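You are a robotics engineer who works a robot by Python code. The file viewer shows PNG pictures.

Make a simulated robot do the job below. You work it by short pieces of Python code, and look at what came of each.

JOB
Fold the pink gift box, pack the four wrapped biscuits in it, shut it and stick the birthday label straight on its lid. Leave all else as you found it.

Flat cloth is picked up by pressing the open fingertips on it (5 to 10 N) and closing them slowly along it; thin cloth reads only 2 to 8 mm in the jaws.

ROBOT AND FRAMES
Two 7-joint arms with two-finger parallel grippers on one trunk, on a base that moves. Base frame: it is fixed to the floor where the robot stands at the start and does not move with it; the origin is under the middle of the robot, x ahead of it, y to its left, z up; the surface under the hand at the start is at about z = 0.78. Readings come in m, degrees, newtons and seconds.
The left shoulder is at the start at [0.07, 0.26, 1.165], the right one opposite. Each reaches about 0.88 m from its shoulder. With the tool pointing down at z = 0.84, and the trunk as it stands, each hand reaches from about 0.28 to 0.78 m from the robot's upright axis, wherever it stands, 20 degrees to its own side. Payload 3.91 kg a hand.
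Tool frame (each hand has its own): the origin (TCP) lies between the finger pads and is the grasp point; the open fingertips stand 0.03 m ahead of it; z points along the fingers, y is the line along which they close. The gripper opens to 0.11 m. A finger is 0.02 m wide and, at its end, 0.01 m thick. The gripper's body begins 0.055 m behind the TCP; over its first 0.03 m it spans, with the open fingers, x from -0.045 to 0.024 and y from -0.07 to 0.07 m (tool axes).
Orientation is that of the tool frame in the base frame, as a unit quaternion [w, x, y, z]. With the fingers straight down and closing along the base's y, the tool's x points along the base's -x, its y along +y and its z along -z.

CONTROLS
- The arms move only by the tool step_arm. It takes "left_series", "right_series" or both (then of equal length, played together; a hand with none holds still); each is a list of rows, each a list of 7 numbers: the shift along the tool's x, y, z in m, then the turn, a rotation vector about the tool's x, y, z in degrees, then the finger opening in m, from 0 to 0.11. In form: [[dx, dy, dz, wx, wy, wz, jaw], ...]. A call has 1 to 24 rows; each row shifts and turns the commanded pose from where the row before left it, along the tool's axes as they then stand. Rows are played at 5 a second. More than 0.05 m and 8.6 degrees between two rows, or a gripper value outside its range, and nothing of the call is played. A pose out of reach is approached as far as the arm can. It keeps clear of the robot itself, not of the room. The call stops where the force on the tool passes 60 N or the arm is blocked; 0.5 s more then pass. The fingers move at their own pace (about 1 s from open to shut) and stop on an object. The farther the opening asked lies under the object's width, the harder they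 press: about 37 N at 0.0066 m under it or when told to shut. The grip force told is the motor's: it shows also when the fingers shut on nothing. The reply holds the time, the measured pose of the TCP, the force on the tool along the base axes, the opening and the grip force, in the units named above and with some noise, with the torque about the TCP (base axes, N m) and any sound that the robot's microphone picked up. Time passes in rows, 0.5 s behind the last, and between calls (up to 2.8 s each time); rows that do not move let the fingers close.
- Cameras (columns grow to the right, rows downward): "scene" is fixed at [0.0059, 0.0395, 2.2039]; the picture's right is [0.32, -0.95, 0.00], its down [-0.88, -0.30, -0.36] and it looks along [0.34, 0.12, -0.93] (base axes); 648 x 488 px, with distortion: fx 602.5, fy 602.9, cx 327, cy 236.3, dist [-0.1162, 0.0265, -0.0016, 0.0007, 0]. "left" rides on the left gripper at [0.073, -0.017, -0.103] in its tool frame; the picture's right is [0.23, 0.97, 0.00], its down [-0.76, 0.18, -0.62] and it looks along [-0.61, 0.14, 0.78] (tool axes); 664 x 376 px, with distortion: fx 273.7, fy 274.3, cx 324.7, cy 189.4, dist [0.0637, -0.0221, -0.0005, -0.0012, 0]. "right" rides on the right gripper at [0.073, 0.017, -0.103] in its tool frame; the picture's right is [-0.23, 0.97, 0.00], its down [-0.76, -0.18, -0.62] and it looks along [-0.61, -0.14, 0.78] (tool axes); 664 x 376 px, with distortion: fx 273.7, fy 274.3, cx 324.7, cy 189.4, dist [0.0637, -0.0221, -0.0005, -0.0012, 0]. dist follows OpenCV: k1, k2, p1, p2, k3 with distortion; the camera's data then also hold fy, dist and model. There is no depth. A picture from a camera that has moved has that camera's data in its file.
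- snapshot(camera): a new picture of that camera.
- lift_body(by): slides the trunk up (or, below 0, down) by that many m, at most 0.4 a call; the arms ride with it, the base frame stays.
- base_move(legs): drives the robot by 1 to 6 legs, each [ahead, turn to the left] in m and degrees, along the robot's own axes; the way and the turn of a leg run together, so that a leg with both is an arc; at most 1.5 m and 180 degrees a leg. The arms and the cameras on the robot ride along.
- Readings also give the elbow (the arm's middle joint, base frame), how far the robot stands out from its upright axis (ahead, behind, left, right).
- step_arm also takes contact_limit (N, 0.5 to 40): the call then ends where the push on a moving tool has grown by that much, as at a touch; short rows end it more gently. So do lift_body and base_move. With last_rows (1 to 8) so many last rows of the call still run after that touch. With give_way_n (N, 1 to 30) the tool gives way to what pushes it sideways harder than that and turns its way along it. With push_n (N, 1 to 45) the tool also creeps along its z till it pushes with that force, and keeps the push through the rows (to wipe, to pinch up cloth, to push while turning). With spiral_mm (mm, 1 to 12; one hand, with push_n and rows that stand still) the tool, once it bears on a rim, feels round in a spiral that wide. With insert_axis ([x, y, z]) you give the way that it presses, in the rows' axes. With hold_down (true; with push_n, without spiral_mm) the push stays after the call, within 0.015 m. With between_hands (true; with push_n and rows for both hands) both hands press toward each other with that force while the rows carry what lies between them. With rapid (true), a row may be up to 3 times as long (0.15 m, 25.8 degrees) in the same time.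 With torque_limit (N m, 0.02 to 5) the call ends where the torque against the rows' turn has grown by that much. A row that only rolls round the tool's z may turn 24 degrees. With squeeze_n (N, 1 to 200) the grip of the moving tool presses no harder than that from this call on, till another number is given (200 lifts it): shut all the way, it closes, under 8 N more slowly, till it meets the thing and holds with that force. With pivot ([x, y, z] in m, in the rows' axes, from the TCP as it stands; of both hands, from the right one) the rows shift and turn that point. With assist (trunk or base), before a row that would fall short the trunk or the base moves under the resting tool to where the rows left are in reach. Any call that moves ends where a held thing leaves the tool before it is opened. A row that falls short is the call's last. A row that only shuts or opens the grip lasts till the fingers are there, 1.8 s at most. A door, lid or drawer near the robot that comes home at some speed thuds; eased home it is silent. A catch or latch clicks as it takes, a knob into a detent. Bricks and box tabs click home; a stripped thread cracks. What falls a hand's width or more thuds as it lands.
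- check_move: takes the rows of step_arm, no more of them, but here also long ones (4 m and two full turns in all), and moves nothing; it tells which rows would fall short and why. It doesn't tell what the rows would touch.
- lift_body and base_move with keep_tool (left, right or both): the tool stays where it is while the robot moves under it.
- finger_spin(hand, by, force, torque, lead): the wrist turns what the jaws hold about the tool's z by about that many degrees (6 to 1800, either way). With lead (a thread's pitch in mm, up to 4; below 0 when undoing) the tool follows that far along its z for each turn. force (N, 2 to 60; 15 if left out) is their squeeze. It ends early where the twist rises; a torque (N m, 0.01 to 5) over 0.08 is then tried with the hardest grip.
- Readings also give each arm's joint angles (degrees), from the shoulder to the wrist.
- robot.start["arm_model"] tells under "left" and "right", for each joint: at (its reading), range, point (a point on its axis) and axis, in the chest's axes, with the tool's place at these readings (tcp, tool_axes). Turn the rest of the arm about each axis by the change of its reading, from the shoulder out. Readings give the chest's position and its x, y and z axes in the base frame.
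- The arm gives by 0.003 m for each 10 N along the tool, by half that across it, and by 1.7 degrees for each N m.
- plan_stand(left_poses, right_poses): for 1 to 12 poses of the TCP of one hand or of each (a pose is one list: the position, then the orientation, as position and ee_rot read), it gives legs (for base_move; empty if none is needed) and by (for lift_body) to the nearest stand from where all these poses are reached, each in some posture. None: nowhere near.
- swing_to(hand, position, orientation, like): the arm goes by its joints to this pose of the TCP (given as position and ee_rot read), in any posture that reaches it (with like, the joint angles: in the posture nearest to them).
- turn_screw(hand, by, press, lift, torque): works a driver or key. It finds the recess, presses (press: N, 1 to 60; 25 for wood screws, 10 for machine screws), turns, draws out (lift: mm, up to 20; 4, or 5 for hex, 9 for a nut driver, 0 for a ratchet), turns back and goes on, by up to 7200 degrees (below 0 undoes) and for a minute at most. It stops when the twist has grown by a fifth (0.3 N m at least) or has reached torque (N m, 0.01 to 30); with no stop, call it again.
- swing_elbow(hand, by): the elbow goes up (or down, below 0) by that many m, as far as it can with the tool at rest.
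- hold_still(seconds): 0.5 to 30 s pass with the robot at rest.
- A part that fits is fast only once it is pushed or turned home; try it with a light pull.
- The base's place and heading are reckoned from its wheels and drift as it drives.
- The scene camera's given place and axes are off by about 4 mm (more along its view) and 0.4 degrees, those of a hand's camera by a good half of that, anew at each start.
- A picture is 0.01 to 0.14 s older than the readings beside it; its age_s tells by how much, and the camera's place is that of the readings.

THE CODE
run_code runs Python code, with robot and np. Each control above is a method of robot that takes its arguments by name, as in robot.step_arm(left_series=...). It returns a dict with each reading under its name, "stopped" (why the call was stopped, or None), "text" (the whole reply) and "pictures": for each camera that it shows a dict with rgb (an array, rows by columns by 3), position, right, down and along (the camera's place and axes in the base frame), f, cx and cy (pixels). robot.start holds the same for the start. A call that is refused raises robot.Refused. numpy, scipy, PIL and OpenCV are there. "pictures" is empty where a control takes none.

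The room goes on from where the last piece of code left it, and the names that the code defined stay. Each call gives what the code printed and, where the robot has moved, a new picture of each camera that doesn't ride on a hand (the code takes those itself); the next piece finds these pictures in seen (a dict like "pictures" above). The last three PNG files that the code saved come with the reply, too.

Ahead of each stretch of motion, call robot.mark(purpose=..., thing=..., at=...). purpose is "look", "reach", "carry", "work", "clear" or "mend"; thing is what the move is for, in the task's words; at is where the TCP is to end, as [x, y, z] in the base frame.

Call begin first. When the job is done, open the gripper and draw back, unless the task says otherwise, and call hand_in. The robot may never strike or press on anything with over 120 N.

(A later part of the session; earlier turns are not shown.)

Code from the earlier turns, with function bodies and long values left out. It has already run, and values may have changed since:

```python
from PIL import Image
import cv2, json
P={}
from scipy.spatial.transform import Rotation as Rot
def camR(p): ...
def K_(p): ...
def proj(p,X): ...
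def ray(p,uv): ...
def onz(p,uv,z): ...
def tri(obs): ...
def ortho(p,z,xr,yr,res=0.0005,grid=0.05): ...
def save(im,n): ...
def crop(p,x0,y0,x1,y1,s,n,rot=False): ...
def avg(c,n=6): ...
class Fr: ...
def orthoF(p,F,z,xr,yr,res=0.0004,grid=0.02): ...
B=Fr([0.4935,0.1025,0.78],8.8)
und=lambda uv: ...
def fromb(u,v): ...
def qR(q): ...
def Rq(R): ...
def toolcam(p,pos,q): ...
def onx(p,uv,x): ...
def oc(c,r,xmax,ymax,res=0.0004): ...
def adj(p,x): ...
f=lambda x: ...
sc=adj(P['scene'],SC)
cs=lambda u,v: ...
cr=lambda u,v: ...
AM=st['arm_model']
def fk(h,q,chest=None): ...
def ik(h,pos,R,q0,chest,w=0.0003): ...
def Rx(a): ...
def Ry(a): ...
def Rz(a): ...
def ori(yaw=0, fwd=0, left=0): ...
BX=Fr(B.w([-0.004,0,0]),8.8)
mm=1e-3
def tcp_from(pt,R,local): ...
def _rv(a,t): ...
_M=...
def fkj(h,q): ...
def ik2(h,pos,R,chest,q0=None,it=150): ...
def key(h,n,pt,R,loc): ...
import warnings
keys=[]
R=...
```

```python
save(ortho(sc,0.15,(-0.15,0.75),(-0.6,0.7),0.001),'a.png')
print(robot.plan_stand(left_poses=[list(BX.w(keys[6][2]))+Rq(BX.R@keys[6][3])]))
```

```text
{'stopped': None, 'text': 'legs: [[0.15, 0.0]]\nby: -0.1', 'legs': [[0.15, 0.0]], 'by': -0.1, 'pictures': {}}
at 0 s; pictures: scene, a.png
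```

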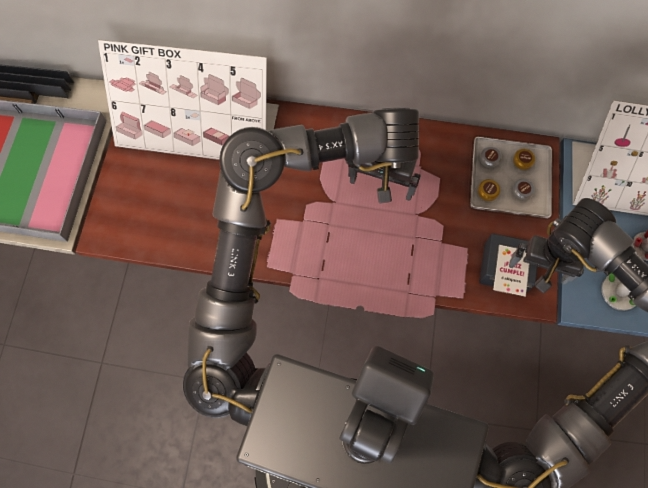

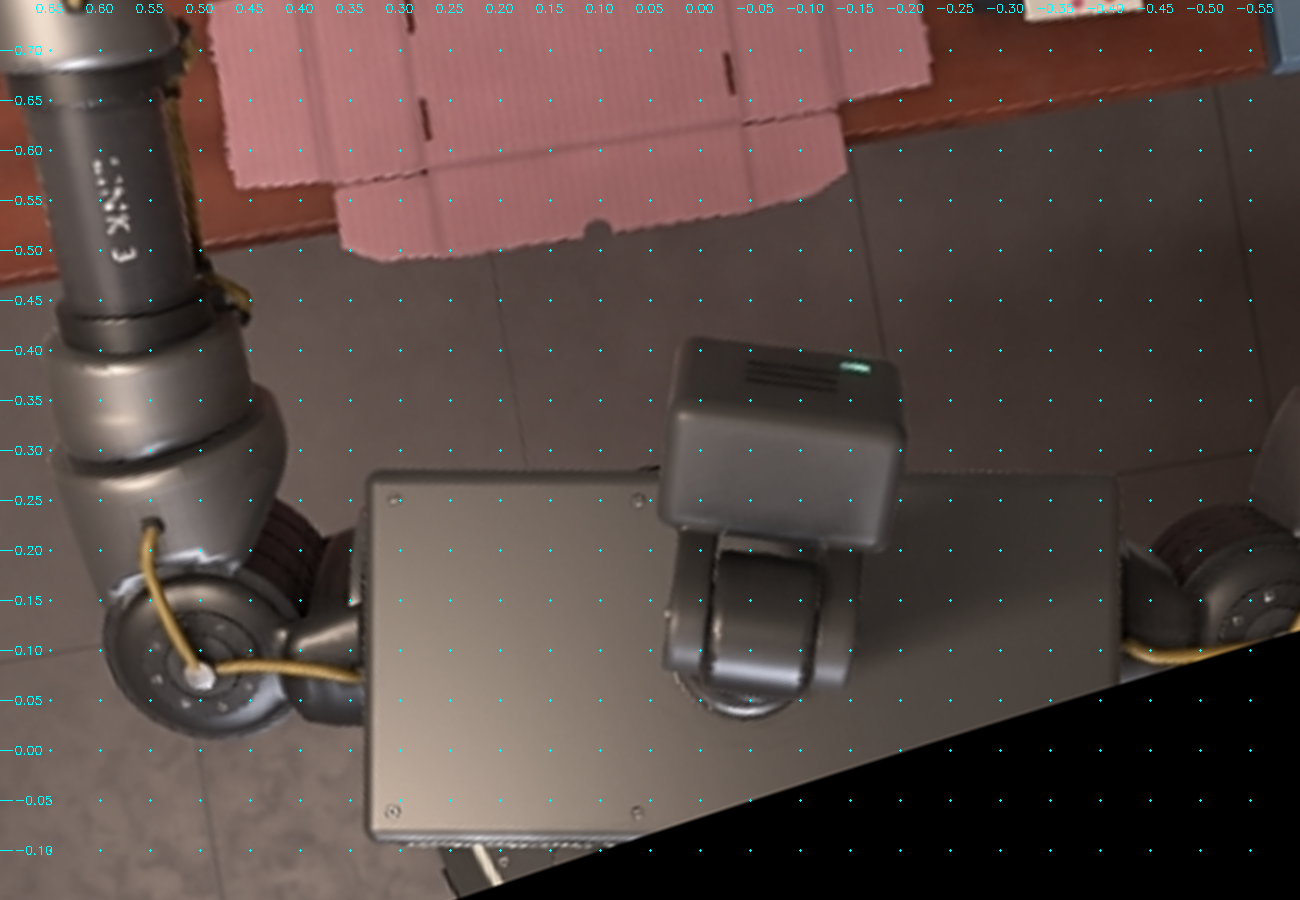

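```python
from scipy.spatial.transform import Slerp
ST=dict(robot.start)
def upd(r):
    for k,v in r.items():
        if k not in('pictures','text','arm_model'): ST[k]=v
    return r
def cur(h): return (np.array(ST[h+'_position'],float),qR(ST[h+'_ee_rot']),min(0.11,max(0,ST[h+'_finger_gap'])))
def chest(): return (np.array(ST['chest position']),np.array(ST['chest axes']).T)
def pose(pt,R,loc=(0,0,0),jaw=0,F=None):
    F=F or BX; return (F.w(tcp_from(pt,R,loc)),F.R@R,jaw*mm)
def where(h,loc=(0,0,0),F=None):
    F=F or BX; p,R,j=cur(h); return (F.l(p+R@(np.array(loc)*mm))*1000).round(1)
def slerp(R0,R1,s): return R0@Rot.from_rotvec(Rot.from_matrix(R0.T@R1).as_rotvec()*s).as_matrix()
def curve(a,b,n,via=(),ease=0.6,rs=(0,1),js=(0,1)):
    out=[]; pts=[a[0]]+[np.array(v,float) for v in via]+[b[0]]
    for i in range(1,n+1):
        u=i/n; s=(1-ease)*u+ease*(3*u*u-2*u**3); c=list(pts)
        while len(c)>1: c=[c[k]*(1-s)+c[k+1]*s for k in range(len(c)-1)]
        sr=np.clip((u-rs[0])/(rs[1]-rs[0]),0,1); sr=(1-ease)*sr+ease*(3*sr*sr-2*sr**3) if rs==(0,1) else sr
        sj=np.clip((u-js[0])/(js[1]-js[0]),0,1)
        out.append((c[0],slerp(a[1],b[1],sr),a[2]+(b[2]-a[2])*sj))
    return out
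def rows(a,ps):
    out=[]
    for b in ps:
        out.append([float(v) for v in np.r_[a[1].T@(b[0]-a[0]),np.degrees(Rot.from_matrix(a[1].T@b[1]).as_rotvec()),np.clip(b[2],0,0.11)]]); a=b
    return out
def lim(rw):
    rw=np.array(rw); return np.linalg.norm(rw[:,:3],axis=1).max().round(4),np.linalg.norm(rw[:,3:6],axis=1).max().round(2)
def brief(r):
    print('t',r.get('t'),'stopped',r.get('stopped'))
    ex=[l for l in r['text'].split('\n') if not l.startswith(('t:','left_','right_','trunk','robot x','stands','chest'))]
    if ex: print(' | '.join(ex))
    for h in('left','right'):
        print(' ',h,'tcp',where(h),'F',(BX.R.T@np.array(ST[h+'_wrist_force'])).round(1),'T',(BX.R.T@np.array(ST[h+'_ft_torque'])).round(2),'gap',ST[h+'_finger_gap'],'grip',ST[h+'_finger_force'],'q',np.round(ST[h+'_joint angles']).astype(int))
def go(L=None,R=None,sL=None,sR=None,check=False,**kw):
    a={}
    if L: a['left_series']=rows(sL or cur('left'),L)
    if R: a['right_series']=rows(sR or cur('right'),R)
    if check:
        for k in a: print(k,len(a[k]),lim(a[k]))
        r=robot.check_move(**a); print(r['text']); return r
    r=upd(robot.step_arm(**a,**kw)); brief(r); return r
# ---- clearance model (mm)
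def handboxes(h,gap):
    g=gap*500; s=-1 if h=='left' else 1
    b={'f+':((-10,g,3),(10,g+9,30)),'f-':((-10,-g-9,3),(10,-g,30)),'F+':((-10,g,-55),(10,g+14,3)),'F-':((-10,-g-14,-55),(10,-g,3)),
       'body':((-45,-max(65,g+15),-115),(24,max(65,g+15),-55)),'neck':((-42,-42,-150),(42,42,-115)),'wrist':((-50,-50,-240),(50,50,-150)),'cam':((60,s*17-16,-128),(96,s*17+16,-95))}
    return b
def pdist(h,ps,pts,skip=()):
    l=(pts-ps[0])@ps[1]*1000; best=(1e9,None,None)
    for n,(lo,hi) in handboxes(h,ps[2]).items():
        if n in skip: continue
        q=np.maximum(np.array(lo)-l,l-np.array(hi)); d=np.linalg.norm(np.maximum(q,0),axis=1)+np.minimum(q.max(1),0); i=d.argmin()
        if d[i]<best[0]: best=(round(d[i],1),n,i)
    return best
def handpts(h,ps):
    o=[]
    for n,(lo,hi) in handboxes(h,ps[2]).items():
        g=np.stack(np.meshgrid(*[np.linspace(lo[k],hi[k],max(2,int((hi[k]-lo[k])/12)+1)) for k in range(3)]),-1).reshape(-1,3); o.append(g)
    return np.vstack(o)*mm@ps[1].T+ps[0]
def polypts(poly,st=6):
    poly=np.array(poly,np.float32); lo=poly.min(0); hi=poly.max(0); o=[]
    for a,b in zip(poly,np.roll(poly,-1,0)): o+=list(np.linspace(a,b,int(np.linalg.norm(b-a)/3)+2))
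    o+=[(x,y) for x in np.arange(lo[0],hi[0],st) for y in np.arange(lo[1],hi[1],st) if cv2.pointPolygonTest(poly,(float(x),float(y)),False)>0]
    return np.c_[np.array(o),np.zeros(len(o))]
# panels: (parent, hinge point, hinge axis, polygon in flat coords)
PAN={'base':(None,None,None,[(-72,-112),(72,-112),(72,112),(-72,112)]),
 'front':('base',(-72,0),(0,1),[(-72,-109),(-134,-109),(-134,109),(-72,109)]),
 'back':('base',(72,0),(0,-1),[(72,-109),(135,-109),(135,109),(72,109)]),
 'lid':('back',(135,0),(0,-1),[(135,-102),(273,-102),(273,102),(135,102)]),
 'tuck':('lid',(273,0),(0,-1),[(273,-97),(312,-97),(326,-90),(331,-78),(331,78),(326,90),(312,97),(273,97)])}
for s,n in((1,'L'),(-1,'R')):
    m=lambda P_:[(x,s*y) for x,y in P_]
    PAN['wing'+n]=('lid',(0,s*102),(s,0),m([(137,102),(141,115),(152,129),(175,144),(199,155),(249,155),(267,102)]))
    PAN['bear'+n]=('back',(0,s*109),(s,0),m([(76,109),(76,173),(80,177),(117,177),(130,152),(133,109)]))
    PAN['fear'+n]=('front',(0,s*109),(s,0),m([(-76,109),(-76,173),(-80,177),(-117,177),(-130,152),(-133,109)]))
    PAN['side'+n]=('base',(0,s*112),(s,0),m([(-73,112),(73,112),(73,176),(-73,176)]))
    PAN['top'+n]=('side'+n,(0,s*176),(s,0),m([(-70,176),(70,176),(70,183),(-70,183)]))
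    PAN['in'+n]=('top'+n,(0,s*183),(s,0),m([(-69,183),(69,183),(66,243.5),(-66,243.5)]))
PP={k:polypts(v[3]) for k,v in PAN.items()}
ANG={k:0. for k in PAN}
def ptf(k,A):
    par,hp,ax,_=PAN[k]
    if par is None: return np.eye(3),np.array([0,0,1.])
    R,t=ptf(par,A); Ri=_rv(np.r_[ax,0.],np.radians(A[k])); hp=np.r_[hp,0.]
    return R@Ri,R@(hp-Ri@hp)+t
def panel(k,A,pts=None):
    R,t=ptf(k,A); return BX.w(((PP[k] if pts is None else pts)@R.T+t)*mm)
def clear(h,ps,skip=(),ign=('base',),**a):
    A=dict(ANG,**a); o=[(pdist(h,ps,panel(k,A),skip)[:2],k) for k in PAN if k not in ign]; o.sort(key=lambda x:x[0][0]); return [(float(d),n,k) for (d,n),k in o[:2]]
def hh(pl,pr): return pdist('left',pl,handpts('right',pr))[:2]
ch=(np.array([0.09,0,1.165]),np.eye(3))
for x,y,yaw,t in[(-20,-30,25,45),(-20,-30,35,45),(-20,-50,30,40),(-10,-40,20,45)]:
    ps=pose([x,y,2],Rz(yaw)@ori(0,t),[10,0,30],50); q,e,m,pts=ik2('right',ps[0],ps[1],ch)
    print(x,y,yaw,t,q.round(0),round(m),'wrist',pts[5].round(2),[clear('right',ps,back=b,ign=('base','front','sideR'))[0] for b in(115,125,135)])
    sh=(ps[0]-[0.09,0,0],ps[1],ps[2]); print(robot.check_move(right_series=rows(cur('right'),[sh]))['text'])
for y in (40,65):
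    ps=pose([335,y,0],ori(-90,-2.5),[0,55,30],110); q,e,m,pts=ik2('left',ps[0],ps[1],ch); print(q.round(0),e,m)
    sh=(ps[0]-[0.09,0,0],ps[1],ps[2]); print(robot.check_move(left_series=rows(cur('left'),[sh]))['text'])
```

```text
-20 -30 25 45 [  71.  -12. -110.  121. -106.  -67.  197.] -25 wrist [ 0.35 -0.01  0.94] [(33.8, 'body', 'lid'), (11.4, 'body', 'lid'), (-10.4, 'body', 'lid')]
right hand would fall short: row 1 (row 1: joint 5, 7 at its end (1 is at the shoulder); short by 0.262 m and 37.0 degrees; another posture of the arm reaches the last pose; with assist the robot looks for a place from which the rows are in reach)
-20 -30 35 45 [  72.    2. -107.  124.  -66.  -68.  155.] 17 wrist [ 0.37 -0.03  0.94] [(23.2, 'body', 'lid'), (1.8, 'body', 'lid'), (-17.2, 'body', 'lid')]
right hand would fall short: row 1 (row 1: joint 5, 7 at its end (1 is at the shoulder); short by 0.162 m and 25.0 degrees; another posture of the arm reaches the last pose; with assist the robot looks for a place from which the rows are in reach)
-20 -50 30 40 [  79.   -4. -111.  124.  -79.  -61.  179.] -7 wrist [ 0.37 -0.03  0.96] [(21.0, 'body', 'wingR'), (-0.3, 'body', 'wingR'), (-21.1, 'body', 'wingR')]
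right hand would fall short: row 1 (row 1: joint 5, 7 at its end (1 is at the shoulder); short by 0.202 m and 30.0 degrees; another posture of the arm reaches the last pose; with assist the robot looks for a place from which the rows are in reach)
-10 -40 20 45 [  75.  -15. -114.  119. -107.  -64.  197.] -25 wrist [ 0.36 -0.01  0.94] [(30.0, 'body', 'wingR'), (8.5, 'body', 'wingR'), (-12.6, 'body', 'wingR')]
right hand would fall short: row 1 (row 1: joint 5, 7 at its end (1 is at the shoulder); short by 0.267 m and 36.0 degrees; another posture of the arm reaches the last pose; with assist the robot looks for a place from which the rows are in reach)
[  89.    0. -130.   36.  -65.   33.   51.] 3.387999773988765e-13 16.88986682567281
every row is in reach
[  90.    5. -128.   41.  -65.   30.   51.] 2.7755575615628914e-13 18.947060300730328
every row is in reach
at 0 s; pictures: scene
```

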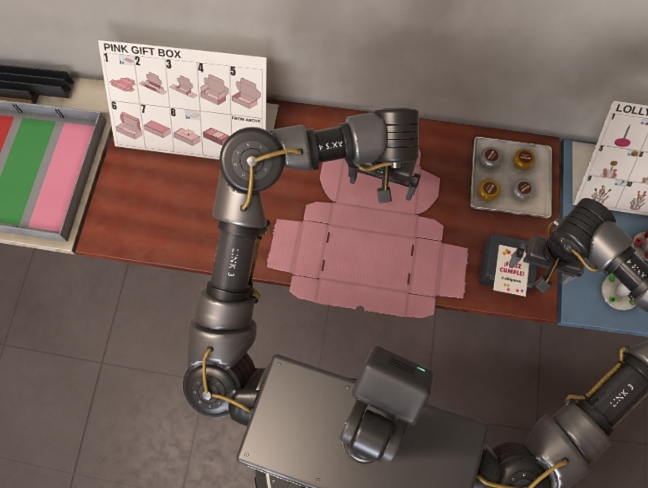

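```python
robot.mark(purpose='reach',thing='pink gift box',at=[0.64,0.11,1.095])
r=upd(robot.base_move(legs=[[0.09,0.0]])); print(r['text'])
for c in P: P[c]=avg(c,4)
save(orthoF(P['left'],BX,0.002,(0.04,0.36),(-0.27,0.27)),'a.png')
save(orthoF(P['right'],BX,0.002,(0.04,0.40),(-0.5,0.04)),'b.png')
```

```text
t: 1.8
left_position: [0.6373, 0.1096, 1.0973]
left_ee_rot: [0.001, 0.001, 1.0, 0.0]
left_wrist_force: [-0.8, -0.7, 0.4]
left_ft_torque: [0.01, 0.0, 0.0]
left_finger_gap: 0.11
left_finger_force: 0.1
left_joint angles: [121.8, 10.5, -106.7, 83.7, -83.7, 32.2, 160.4]
left_elbow: [0.488, 0.2972, 1.3579]
right_position: [0.6121, -0.2734, 0.9661]
right_ee_rot: [0.001, 0.001, 1.0, 0.0]
right_wrist_force: [0.2, 0.4, 0.0]
right_ft_torque: [-0.02, -0.01, 0.0]
right_finger_gap: 0.1099
right_finger_force: 0.1
right_joint angles: [106.5, 36.4, -103.5, 102.6, -83.7, 12.2, 155.3]
right_elbow: [0.4687, -0.4626, 1.2479]
trunk travel left (down, up): [-0.675, 0.265]
robot x, y, heading: [0.0907, 0.0009, -0.1]
stands out: [0.598, 0.284, 0.372, 0.534]
chest position: [0.0872, -0.0002, 1.1647]
chest axes: [[1.0, -0.0015, 0.0021], [0.0015, 1.0, 0.0], [-0.0021, 0.0, 1.0]]
at 2 s; pictures: scene, a.png, b.png
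```

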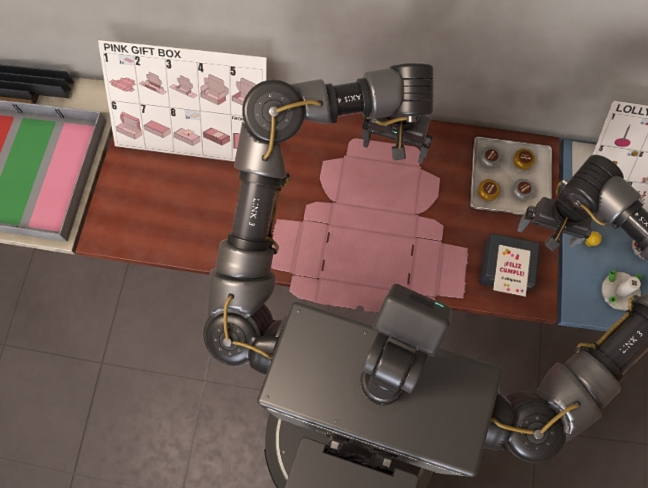

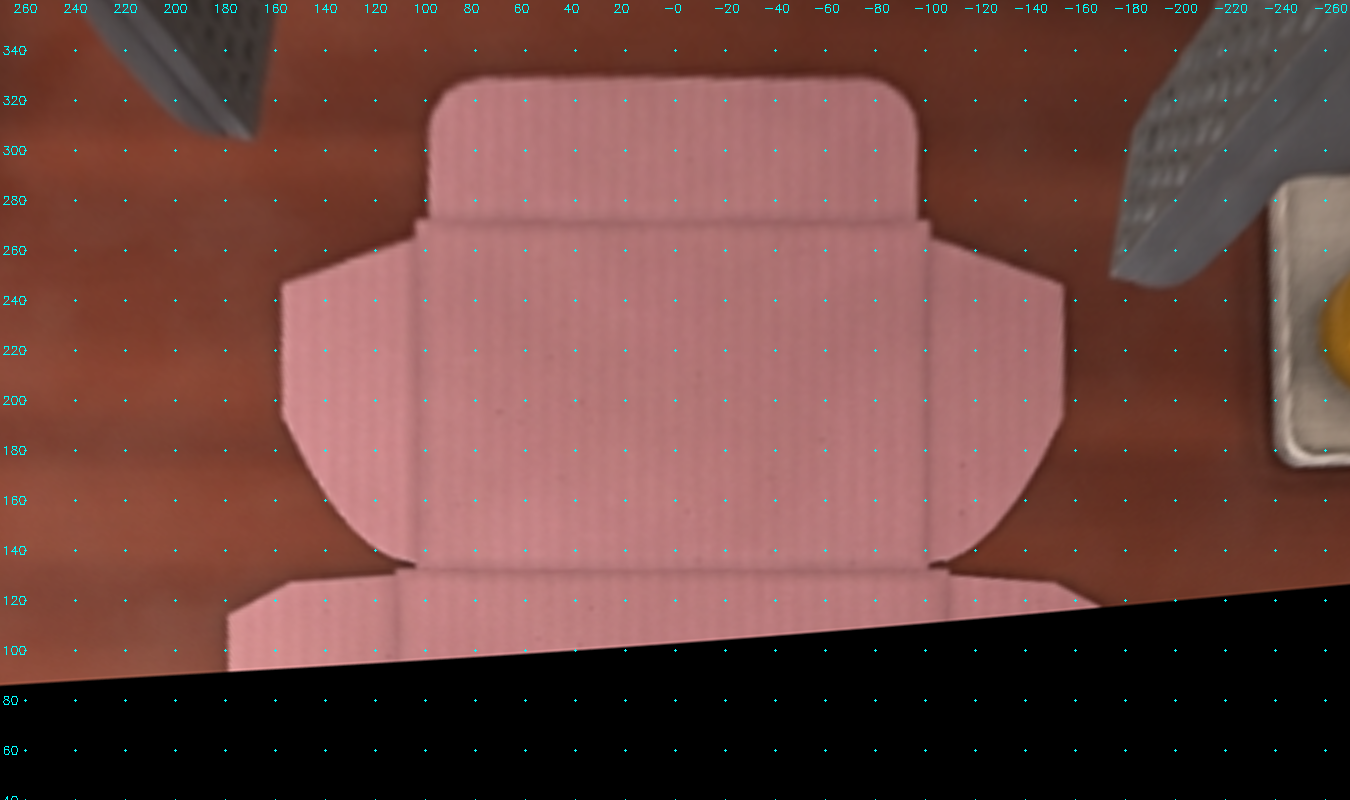

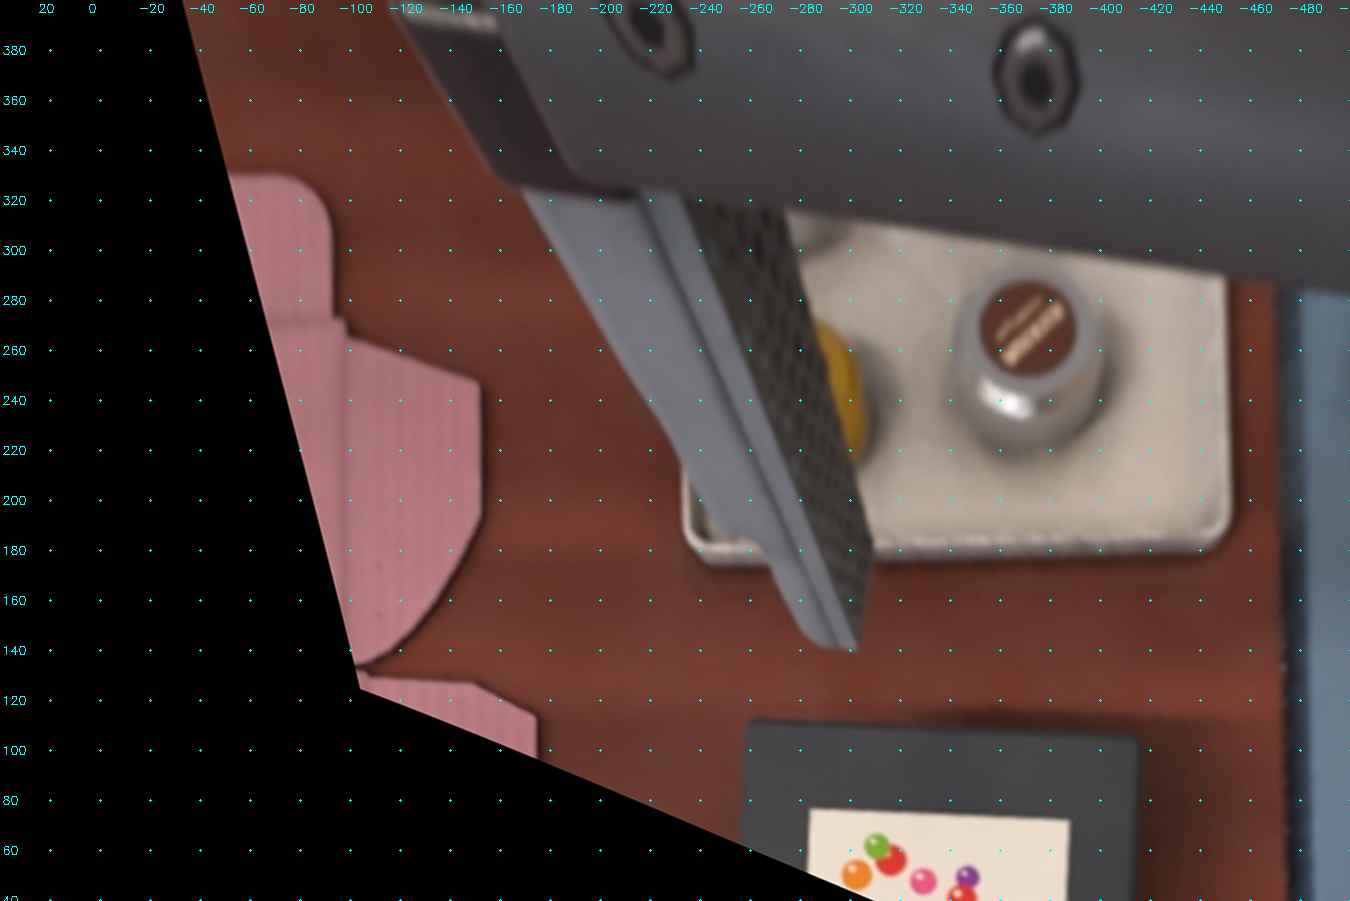

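```python
BX=Fr(BX.w([-0.002,0.001,0]),8.8)
W=lambda *p: BX.w(np.array(p,float)*mm)
RH=Rz(45)@ori(0,45)
pR=pose([-45,-55,14],RH,[10,0,30],40)
pL=pose([338,50,14],ori(-90,-2.5),[0,55,30],110)
print([clear('right',pose([-45,-55,2],RH,[10,0,30],40),back=b,ign=('base','front','sideR'))[0] for b in(115,125,135)])
n=18
TR=curve(cur('right'),pR,n,via=[W(20,-220,190),pR[0]+[0,0,0.07]])
TL=curve(cur('left'),pL,n,via=[pL[0]+[-0.03,0,0.12]])
go(TL,TR,check=True)
```

```text
[(35.9, 'body', 'wingR'), (13.2, 'body', 'wingR'), (-10.8, 'body', 'wingR')]
left_series 18 (np.float64(0.0231), np.float64(5.84))
right_series 18 (np.float64(0.0329), np.float64(4.97))
right hand would fall short: row 7, 8, 9, 11 (row 7: joint 5, 7 at its end (1 is at the shoulder); short by 0.034 m and 5.0 degrees; another posture of the arm reaches the last pose; with assist the robot looks for a place from which the rows are in reach)
at 2 s; pictures: scene
```

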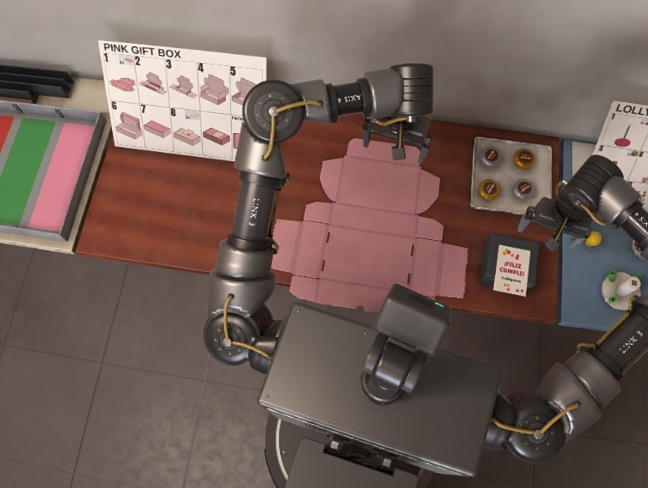

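```python
def sm(u,a=0,b=1,e=1.0):
    u=np.clip((u-a)/(b-a),0,1); return (1-e)*u+e*(3*u*u-2*u**3)
def reori(T,fn): return [(p,BX.R@fn((i+1)/len(T)),j) for i,(p,R,j) in enumerate(T)]
def margins(h,T):
    q=np.array(ST[h+'_joint angles'],float); o=[]
    for p in T:
        q,e,m,_=ik2(h,p[0],p[1],chest(),q0=q,it=40); o.append(int(m) if e<1 else -99)
    return o,q.round(0)
TR=reori(TR,lambda u:Rz(-8.8+53.8*sm(u,0,0.55,.6))@ori(0,45*sm(u,0.25,1,.6)))
print(margins('right',TR),margins('left',TL))
go(TL,TR,check=True)
```

```text
([12, 14, 15, 17, 18, 19, 19, 18, 16, 14, 12, 11, 11, 10, 11, 11, 12, 12], array([  74.,   13., -111.,  131.,  -40.,  -64.,  123.])) ([10, 13, 17, 19, 20, 20, 19, 19, 19, 19, 19, 19, 19, 18, 18, 18, 17, 16], array([  91.,    2., -130.,   38.,  -66.,   33.,   51.]))
left_series 18 (np.float64(0.0231), np.float64(5.84))
right_series 18 (np.float64(0.0329), np.float64(7.31))
every row is in reach
at 2 s; pictures: scene
```

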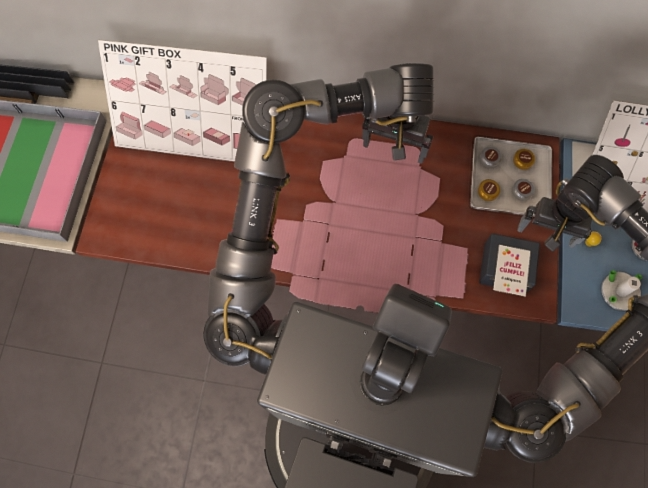

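```python
def boxpts(lo,hi,st=8):
    g=np.stack(np.meshgrid(*[np.linspace(lo[k],hi[k],max(2,int((hi[k]-lo[k])/st)+1)) for k in range(3)]),-1).reshape(-1,3); return BX.w(g*mm)
ENV={'disp':boxpts((-28,-412,0),(90,-278,73)),'label':boxpts((-62,-382,68),(60,-300,73)),'tray':boxpts((172,-452,0),(395,-235,30),12),'card':boxpts((205,300,0),(360,730,260),15)}
def envc(h,T): return min([(float(pdist(h,p,ENV[k])[0]),k,i) for i,p in enumerate(T) for k in ENV])
print(envc('right',TR),envc('left',TL),min(hh(a,b)[0] for a,b in zip(TL,TR)))
def look(*cams,s=2):
    for c in cams:
        P[c]=avg(c,3); im=Image.fromarray(P[c]['rgb']); im=im.resize((im.width*s,im.height*s),Image.BICUBIC); im.save(c+'.png')
if envc('right',TR)[0]>15:
    robot.mark(purpose='reach',thing='pink gift box',at=list(map(float,pL[0])))
    go(TL,TR)
    print(BX.l(pL[0])*1000,BX.l(pR[0])*1000)
    look('left','right')
```

```text
(60.4, 'disp', 6) (153.8, 'card', 16) 187.5
t 6.0 stopped None
left joints allow a turn about the tool's z of: [240.0, -140.0] | right joints allow a turn about the tool's z of: [50.0, -290.0]
  left tcp [284.4  49.2  44.7] F [-0.2 -0.5 -0.5] T [0.02 0.04 0.01] gap 0.11 grip 0.1 q [  92    2 -132   41  -63   34   54]
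  right tcp [-53.4 -65.   41.2] F [-0.1  2.1 -0.6] T [-0.02 -0.05 -0.04] gap 0.04 grip 0.1 q [  72   14 -109  131  -42  -64  123]
[284.36092943  50.          46.37051295] [-55.         -65.          42.28427125]
at 6 s; pictures: scene, left.png, right.png
```

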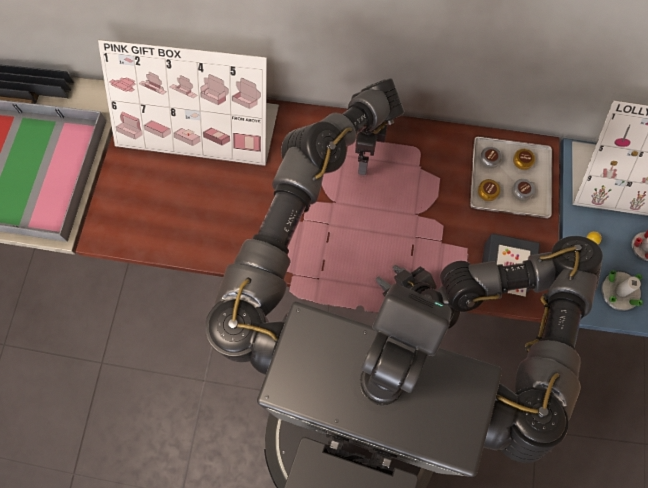

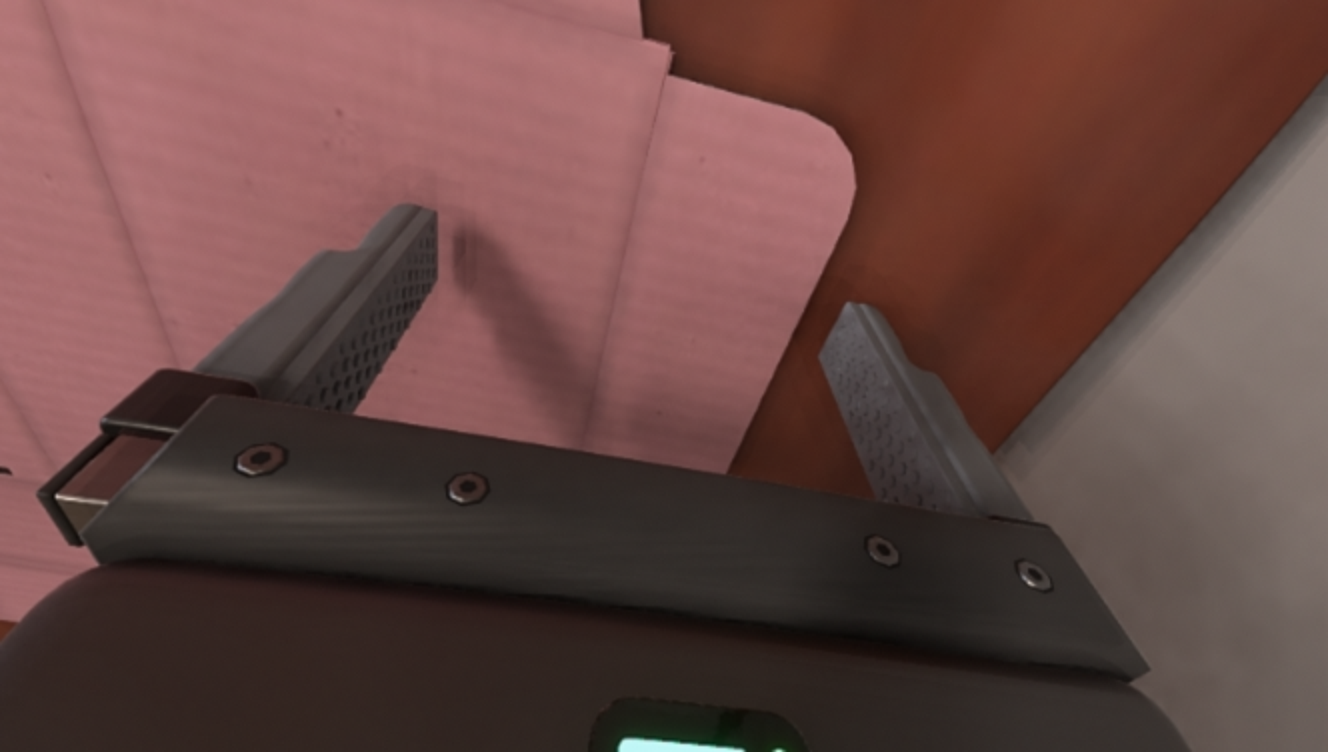

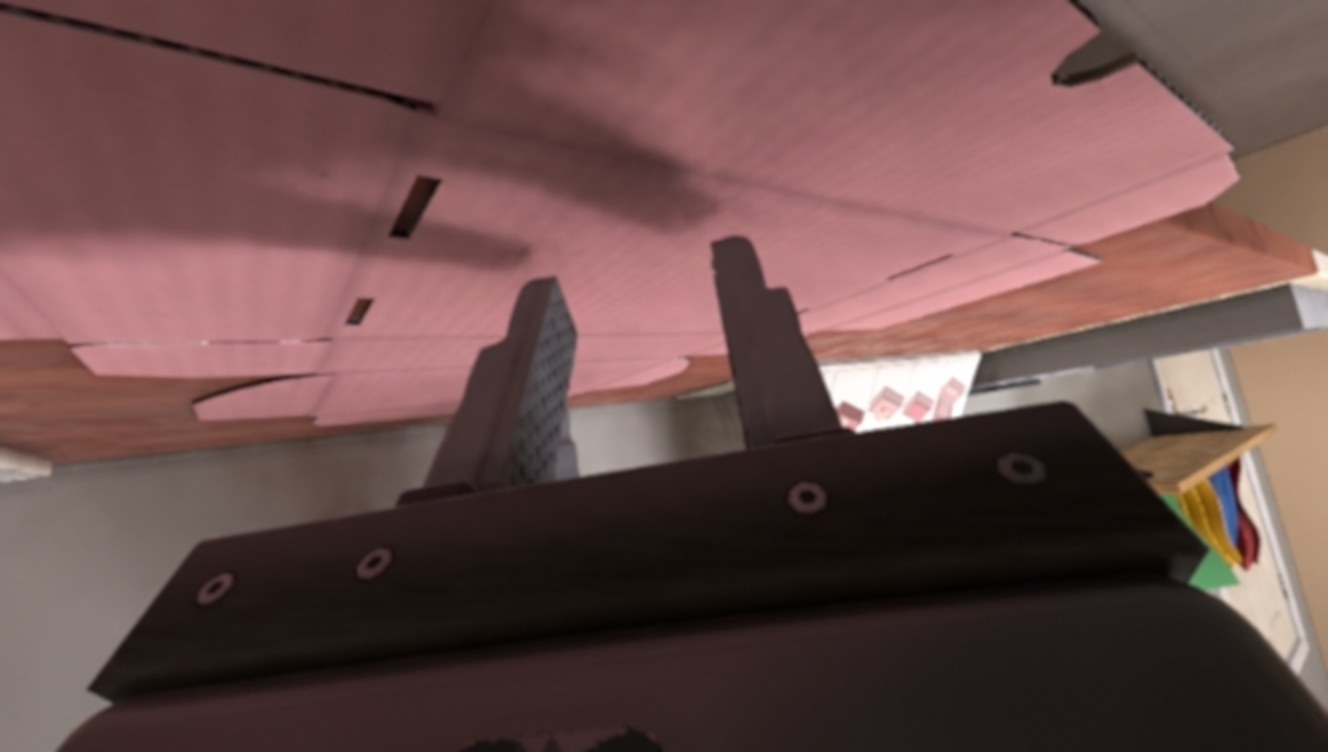

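```python
save(orthoF(P['left'],BX,0.002,(0.12,0.36),(-0.06,0.14),res=0.00025,grid=0.01),'a.png')
save(orthoF(P['right'],BX,0.002,(-0.15,0.10),(-0.2,0.05),res=0.0003,grid=0.02),'b.png')
print(where('left',[0,55,30]),where('right',[10,24,30]),where('right',[10,-24,30]))
```

```text
[337.8  49.3  12.1] [-60.5 -38.   13. ] [-26.6 -71.9  12.8]
at 6 s; pictures: a.png, b.png
```

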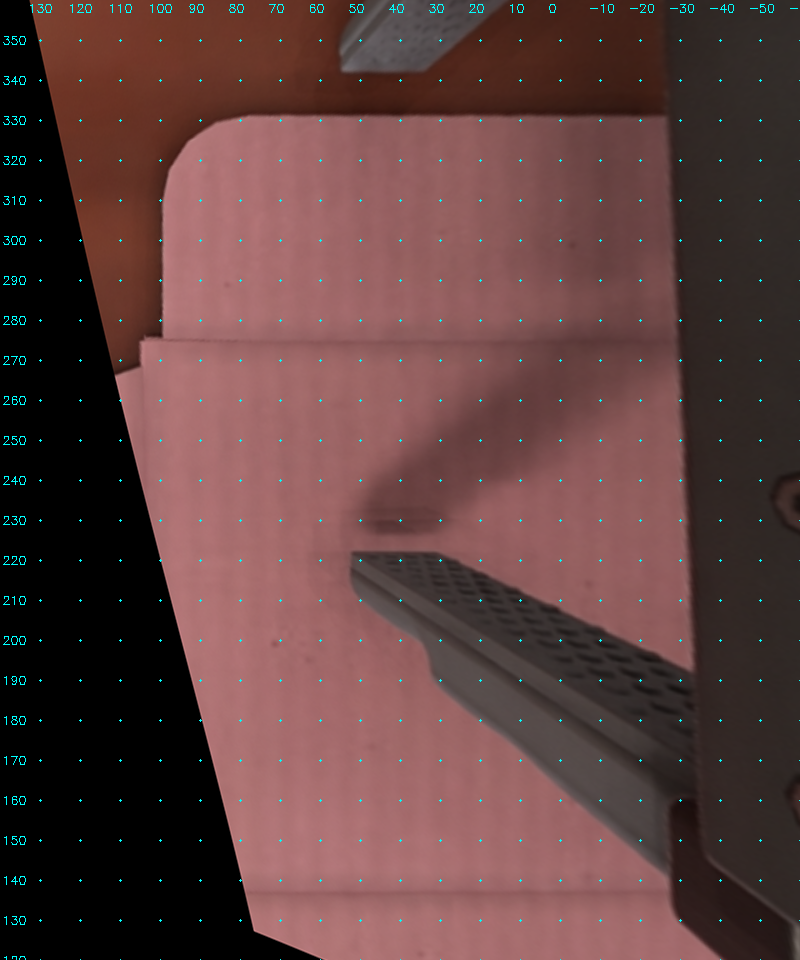

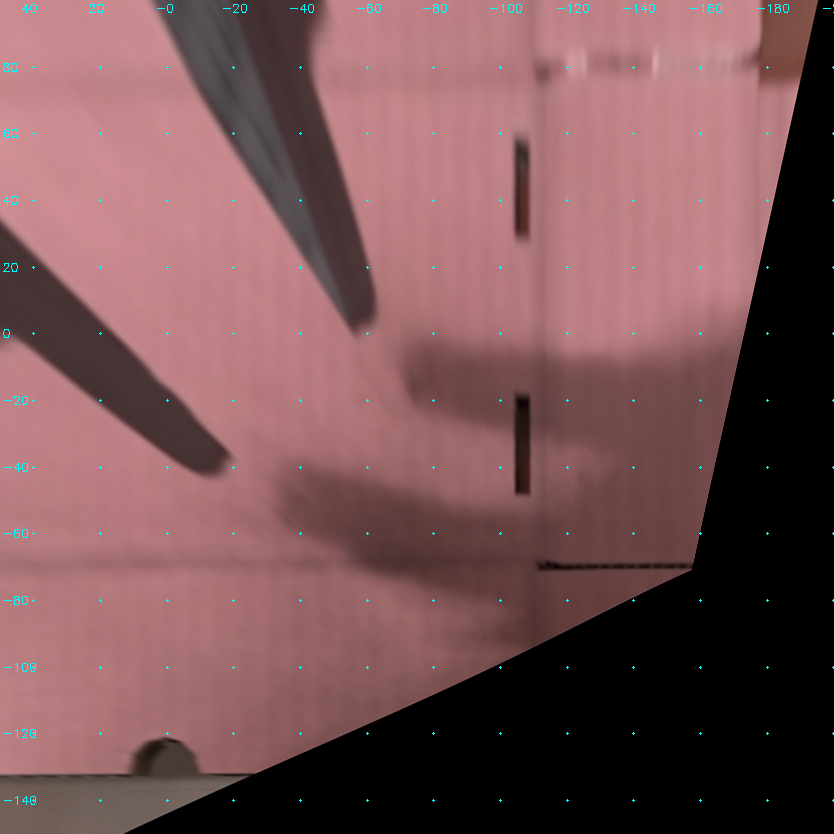

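```python
def shifted(h,d,jaw=None,s=None):
    p,R,j=s or cur(h); return (p+BX.R@(np.array(d,float)*mm),R,j if jaw is None else jaw*mm)
def line(h,ds,jaw=None,s=None): return [shifted(h,d,jaw,s) for d in ds]
def tooldir(h,v): return [float(x) for x in cur(h)[1].T@(BX.R@np.array(v,float))]
robot.mark(purpose='work',thing='pink gift box (hold its base down)',at=list(map(float,shifted('right',(7,0,-11))[0])))
r=go(R=line('right',[(4,0,-4),(7,0,-7),(7,0,-9),(7,0,-11),(7,0,-13),(7,0,-15),(7,0,-17)],40),contact_limit=6)
print(where('right',[10,24,30]),where('right',[10,-24,30]))
```

```text
t 7.9 stopped stopped in row 7 (right hand): the force on the tool changed by as much as was asked; the commanded pose now lies on the row's line, as far along as the tool got
right joints allow a turn about the tool's z of: [60.0, -290.0] | stopped in row 7 (right hand): the force on the tool changed by as much as was asked; the commanded pose now lies on the row's line, as far along as the tool got
  left tcp [284.3  48.9  44.7] F [-0.1 -0.8  0.6] T [-0.02 -0.01 -0.01] gap 0.11 grip 0.1 q [  92    2 -132   41  -63   34   54]
  right tcp [-45.9 -64.7  31.1] F [ 1.3 -0.   1.1] T [-0.   -0.02 -0.01] gap 0.04 grip 0.0 q [  68   16 -107  129  -35  -63  112]
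[-52.8 -37.6   2.9] [-18.8 -71.6   2.8]
at 8 s; pictures: scene
```

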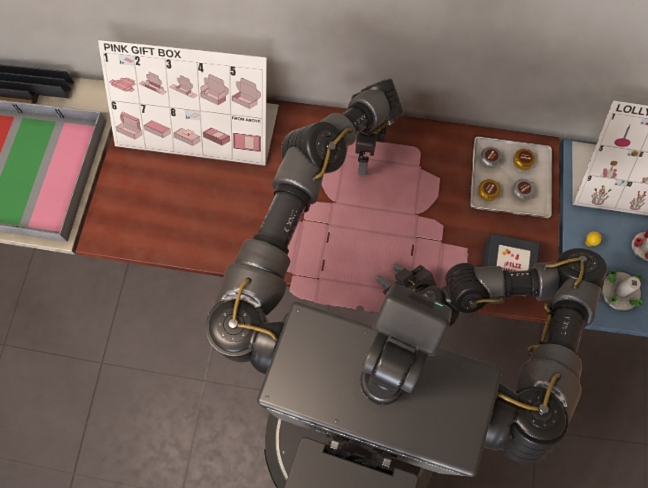

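```python
try:
    r=upd(robot.step_arm(right_series=[[0,0,0,0,0,0,0.04]]*4,push_n=14,hold_down=True,insert_axis=tooldir('right',(0,0,-1)))); brief(r)
except robot.Refused as e: print('refused',e)
print(where('right',[10,24,30]),where('right',[10,-24,30]))
```

```text
t 8.8 stopped None
right joints allow a turn about the tool's z of: [60.0, -290.0]
  left tcp [283.9  48.9  44.8] F [0.1 0.1 0.4] T [ 0.   -0.04  0.  ] gap 0.11 grip 0.0 q [  92    2 -132   41  -63   34   54]
  right tcp [-45.8 -65.   31. ] F [ 0.4 -0.1 12.6] T [ 0.07 -0.17  0.  ] gap 0.04 grip 0.1 q [  67   17 -107  129  -33  -63  108]
[-52.5 -37.7   2.9] [-18.7 -71.8   2.8]
at 9 s; pictures: scene
```

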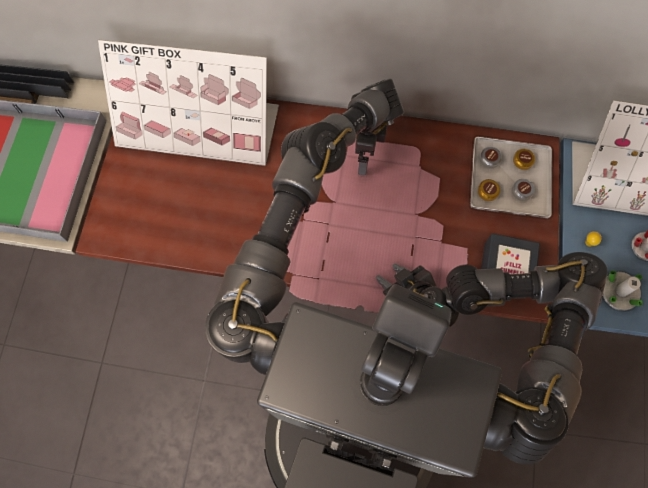

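```python
robot.mark(purpose='reach',thing='pink gift box lid flap',at=list(map(float,shifted('left',(-3,0,-12))[0])))
r=go(L=line('left',[(-2,0,-4),(-3,0,-7),(-3,0,-9),(-3,0,-10.5),(-3,0,-12),(-3,0,-13.5),(-3,0,-15),(-3,0,-16.5)],110),contact_limit=3)
print(where('left',[0,55,30]),where('left',[0,61,30]),where('left',[0,-55,30]))
look('left'); crop(P['left'],370,110,490,220,9,'a.png')
```

```text
t 10.9 stopped stopped in row 8 (left hand): the force on the tool changed by as much as was asked; the commanded pose now lies on the row's line, as far along as the tool got
left joints allow a turn about the tool's z of: [240.0, -140.0] | stopped in row 8 (left hand): the force on the tool changed by as much as was asked; the commanded pose now lies on the row's line, as far along as the tool got
  left tcp [281.5  49.8  32.9] F [-1.1  0.5  1. ] T [-0.   -0.03 -0.04] gap 0.1099 grip 0.2 q [  90    2 -129   39  -65   32   52]
  right tcp [-46.  -65.   30.9] F [-0.1 -0.4 13.6] T [ 0.09 -0.2  -0.02] gap 0.04 grip 0.0 q [  67   18 -107  129  -32  -63  107]
[335.1  49.8   0.4] [3.411e+02 4.980e+01 2.000e-01] [225.2  49.9   5.4]
at 11 s; pictures: scene, left.png, a.png
```

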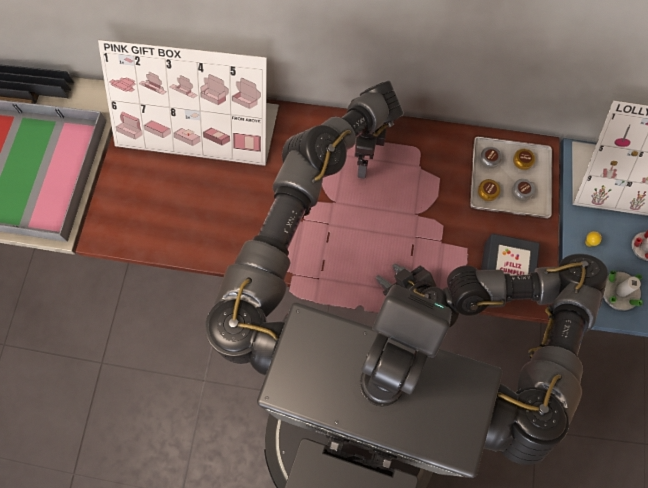

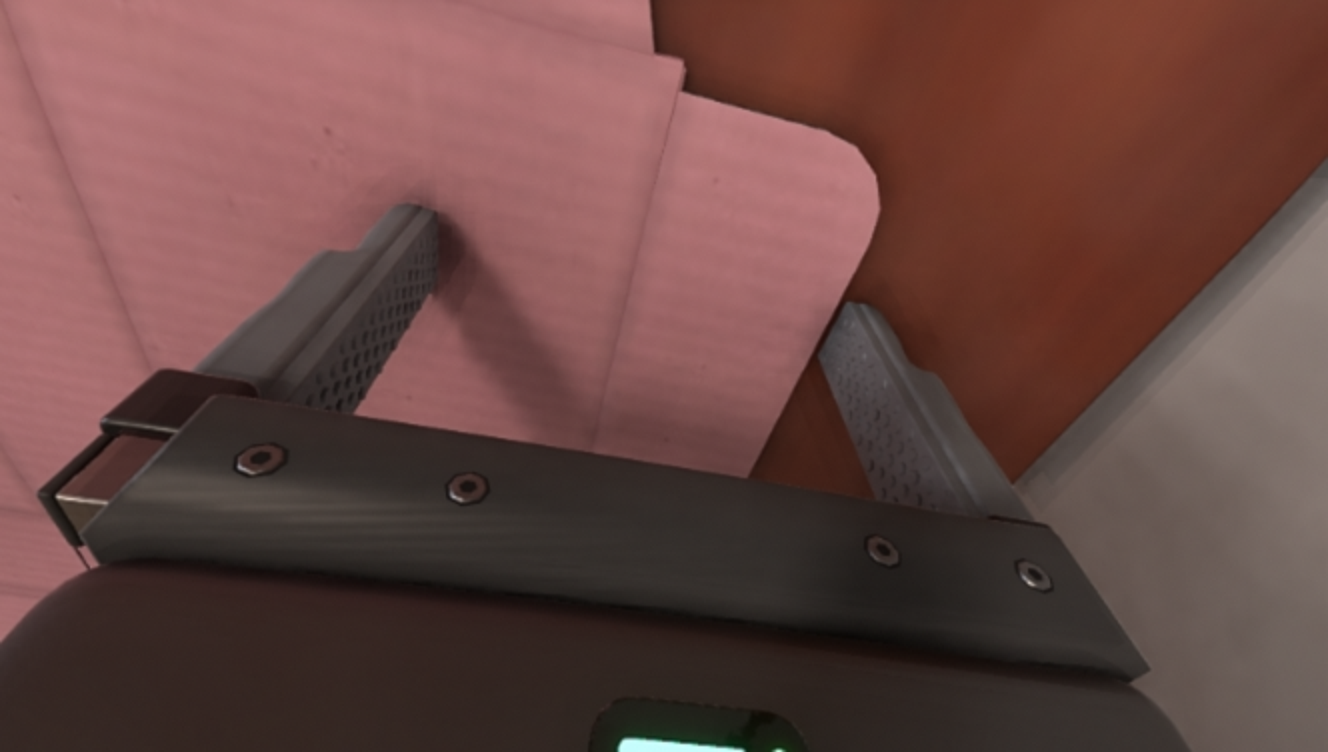

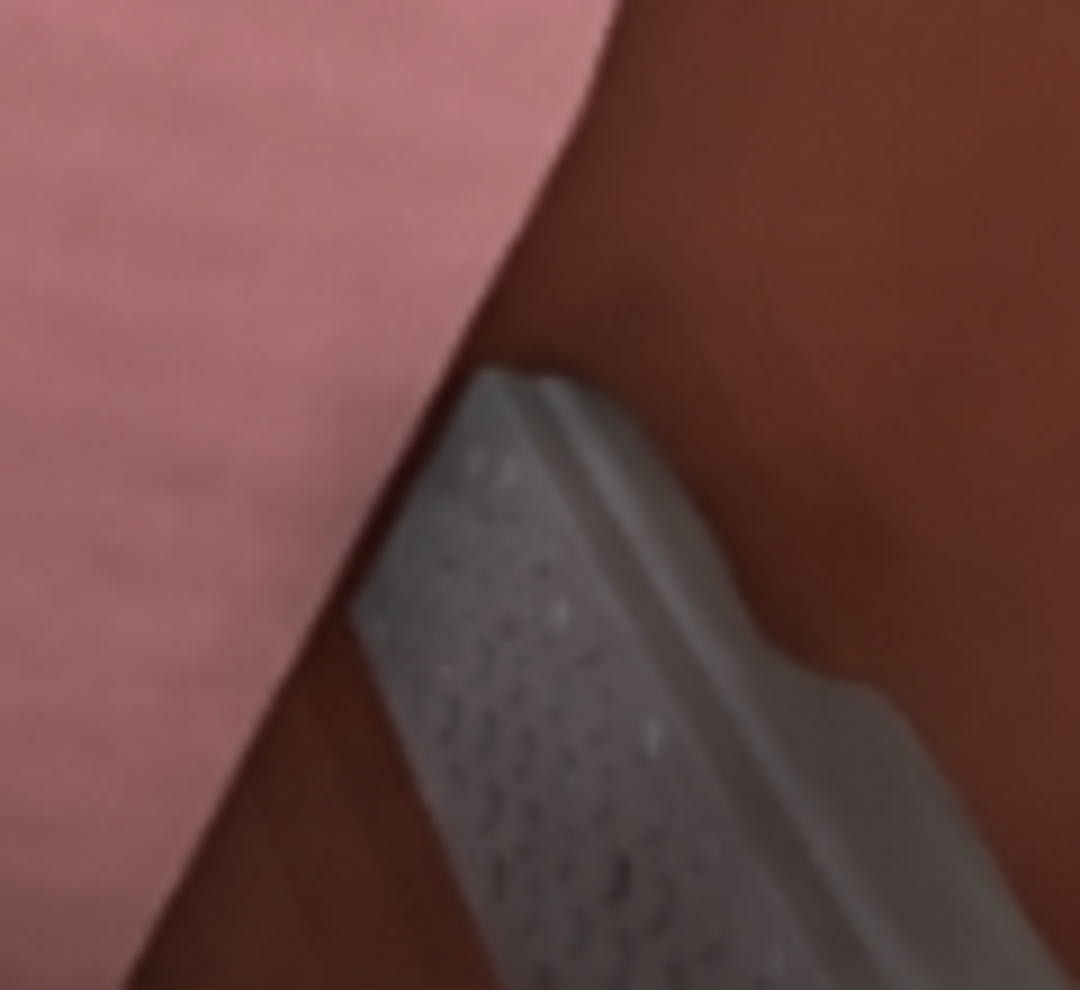

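```python
robot.mark(purpose='work',thing='pink gift box lid and back wall (fold up)',at=list(map(float,W(274,50,70))))
r=upd(robot.step_arm(left_series=[[0,0,0,0,0,0,0.094]]*3,squeeze_n=2)); brief(r)
print(where('left',[0,ST['left_finger_gap']*500,30]))
look('left'); crop(P['left'],370,110,490,220,9,'a.png')
```

```text
t 16.4 stopped None
left joints allow a turn about the tool's z of: [240.0, -140.0]
  left tcp [284.3  49.9  33.5] F [ 3.4 -0.5 -0.1] T [-0.   -0.09  0.01] gap 0.1015 grip 1.7 q [  90    3 -129   39  -65   31   52]
  right tcp [-45.5 -65.1  30.9] F [ 0.3  0.6 14.8] T [ 0.08 -0.17 -0.01] gap 0.04 grip 0.0 q [  67   18 -107  129  -32  -63  107]
[333.7  50.    1.4]
at 17 s; pictures: scene, left.png, a.png
```

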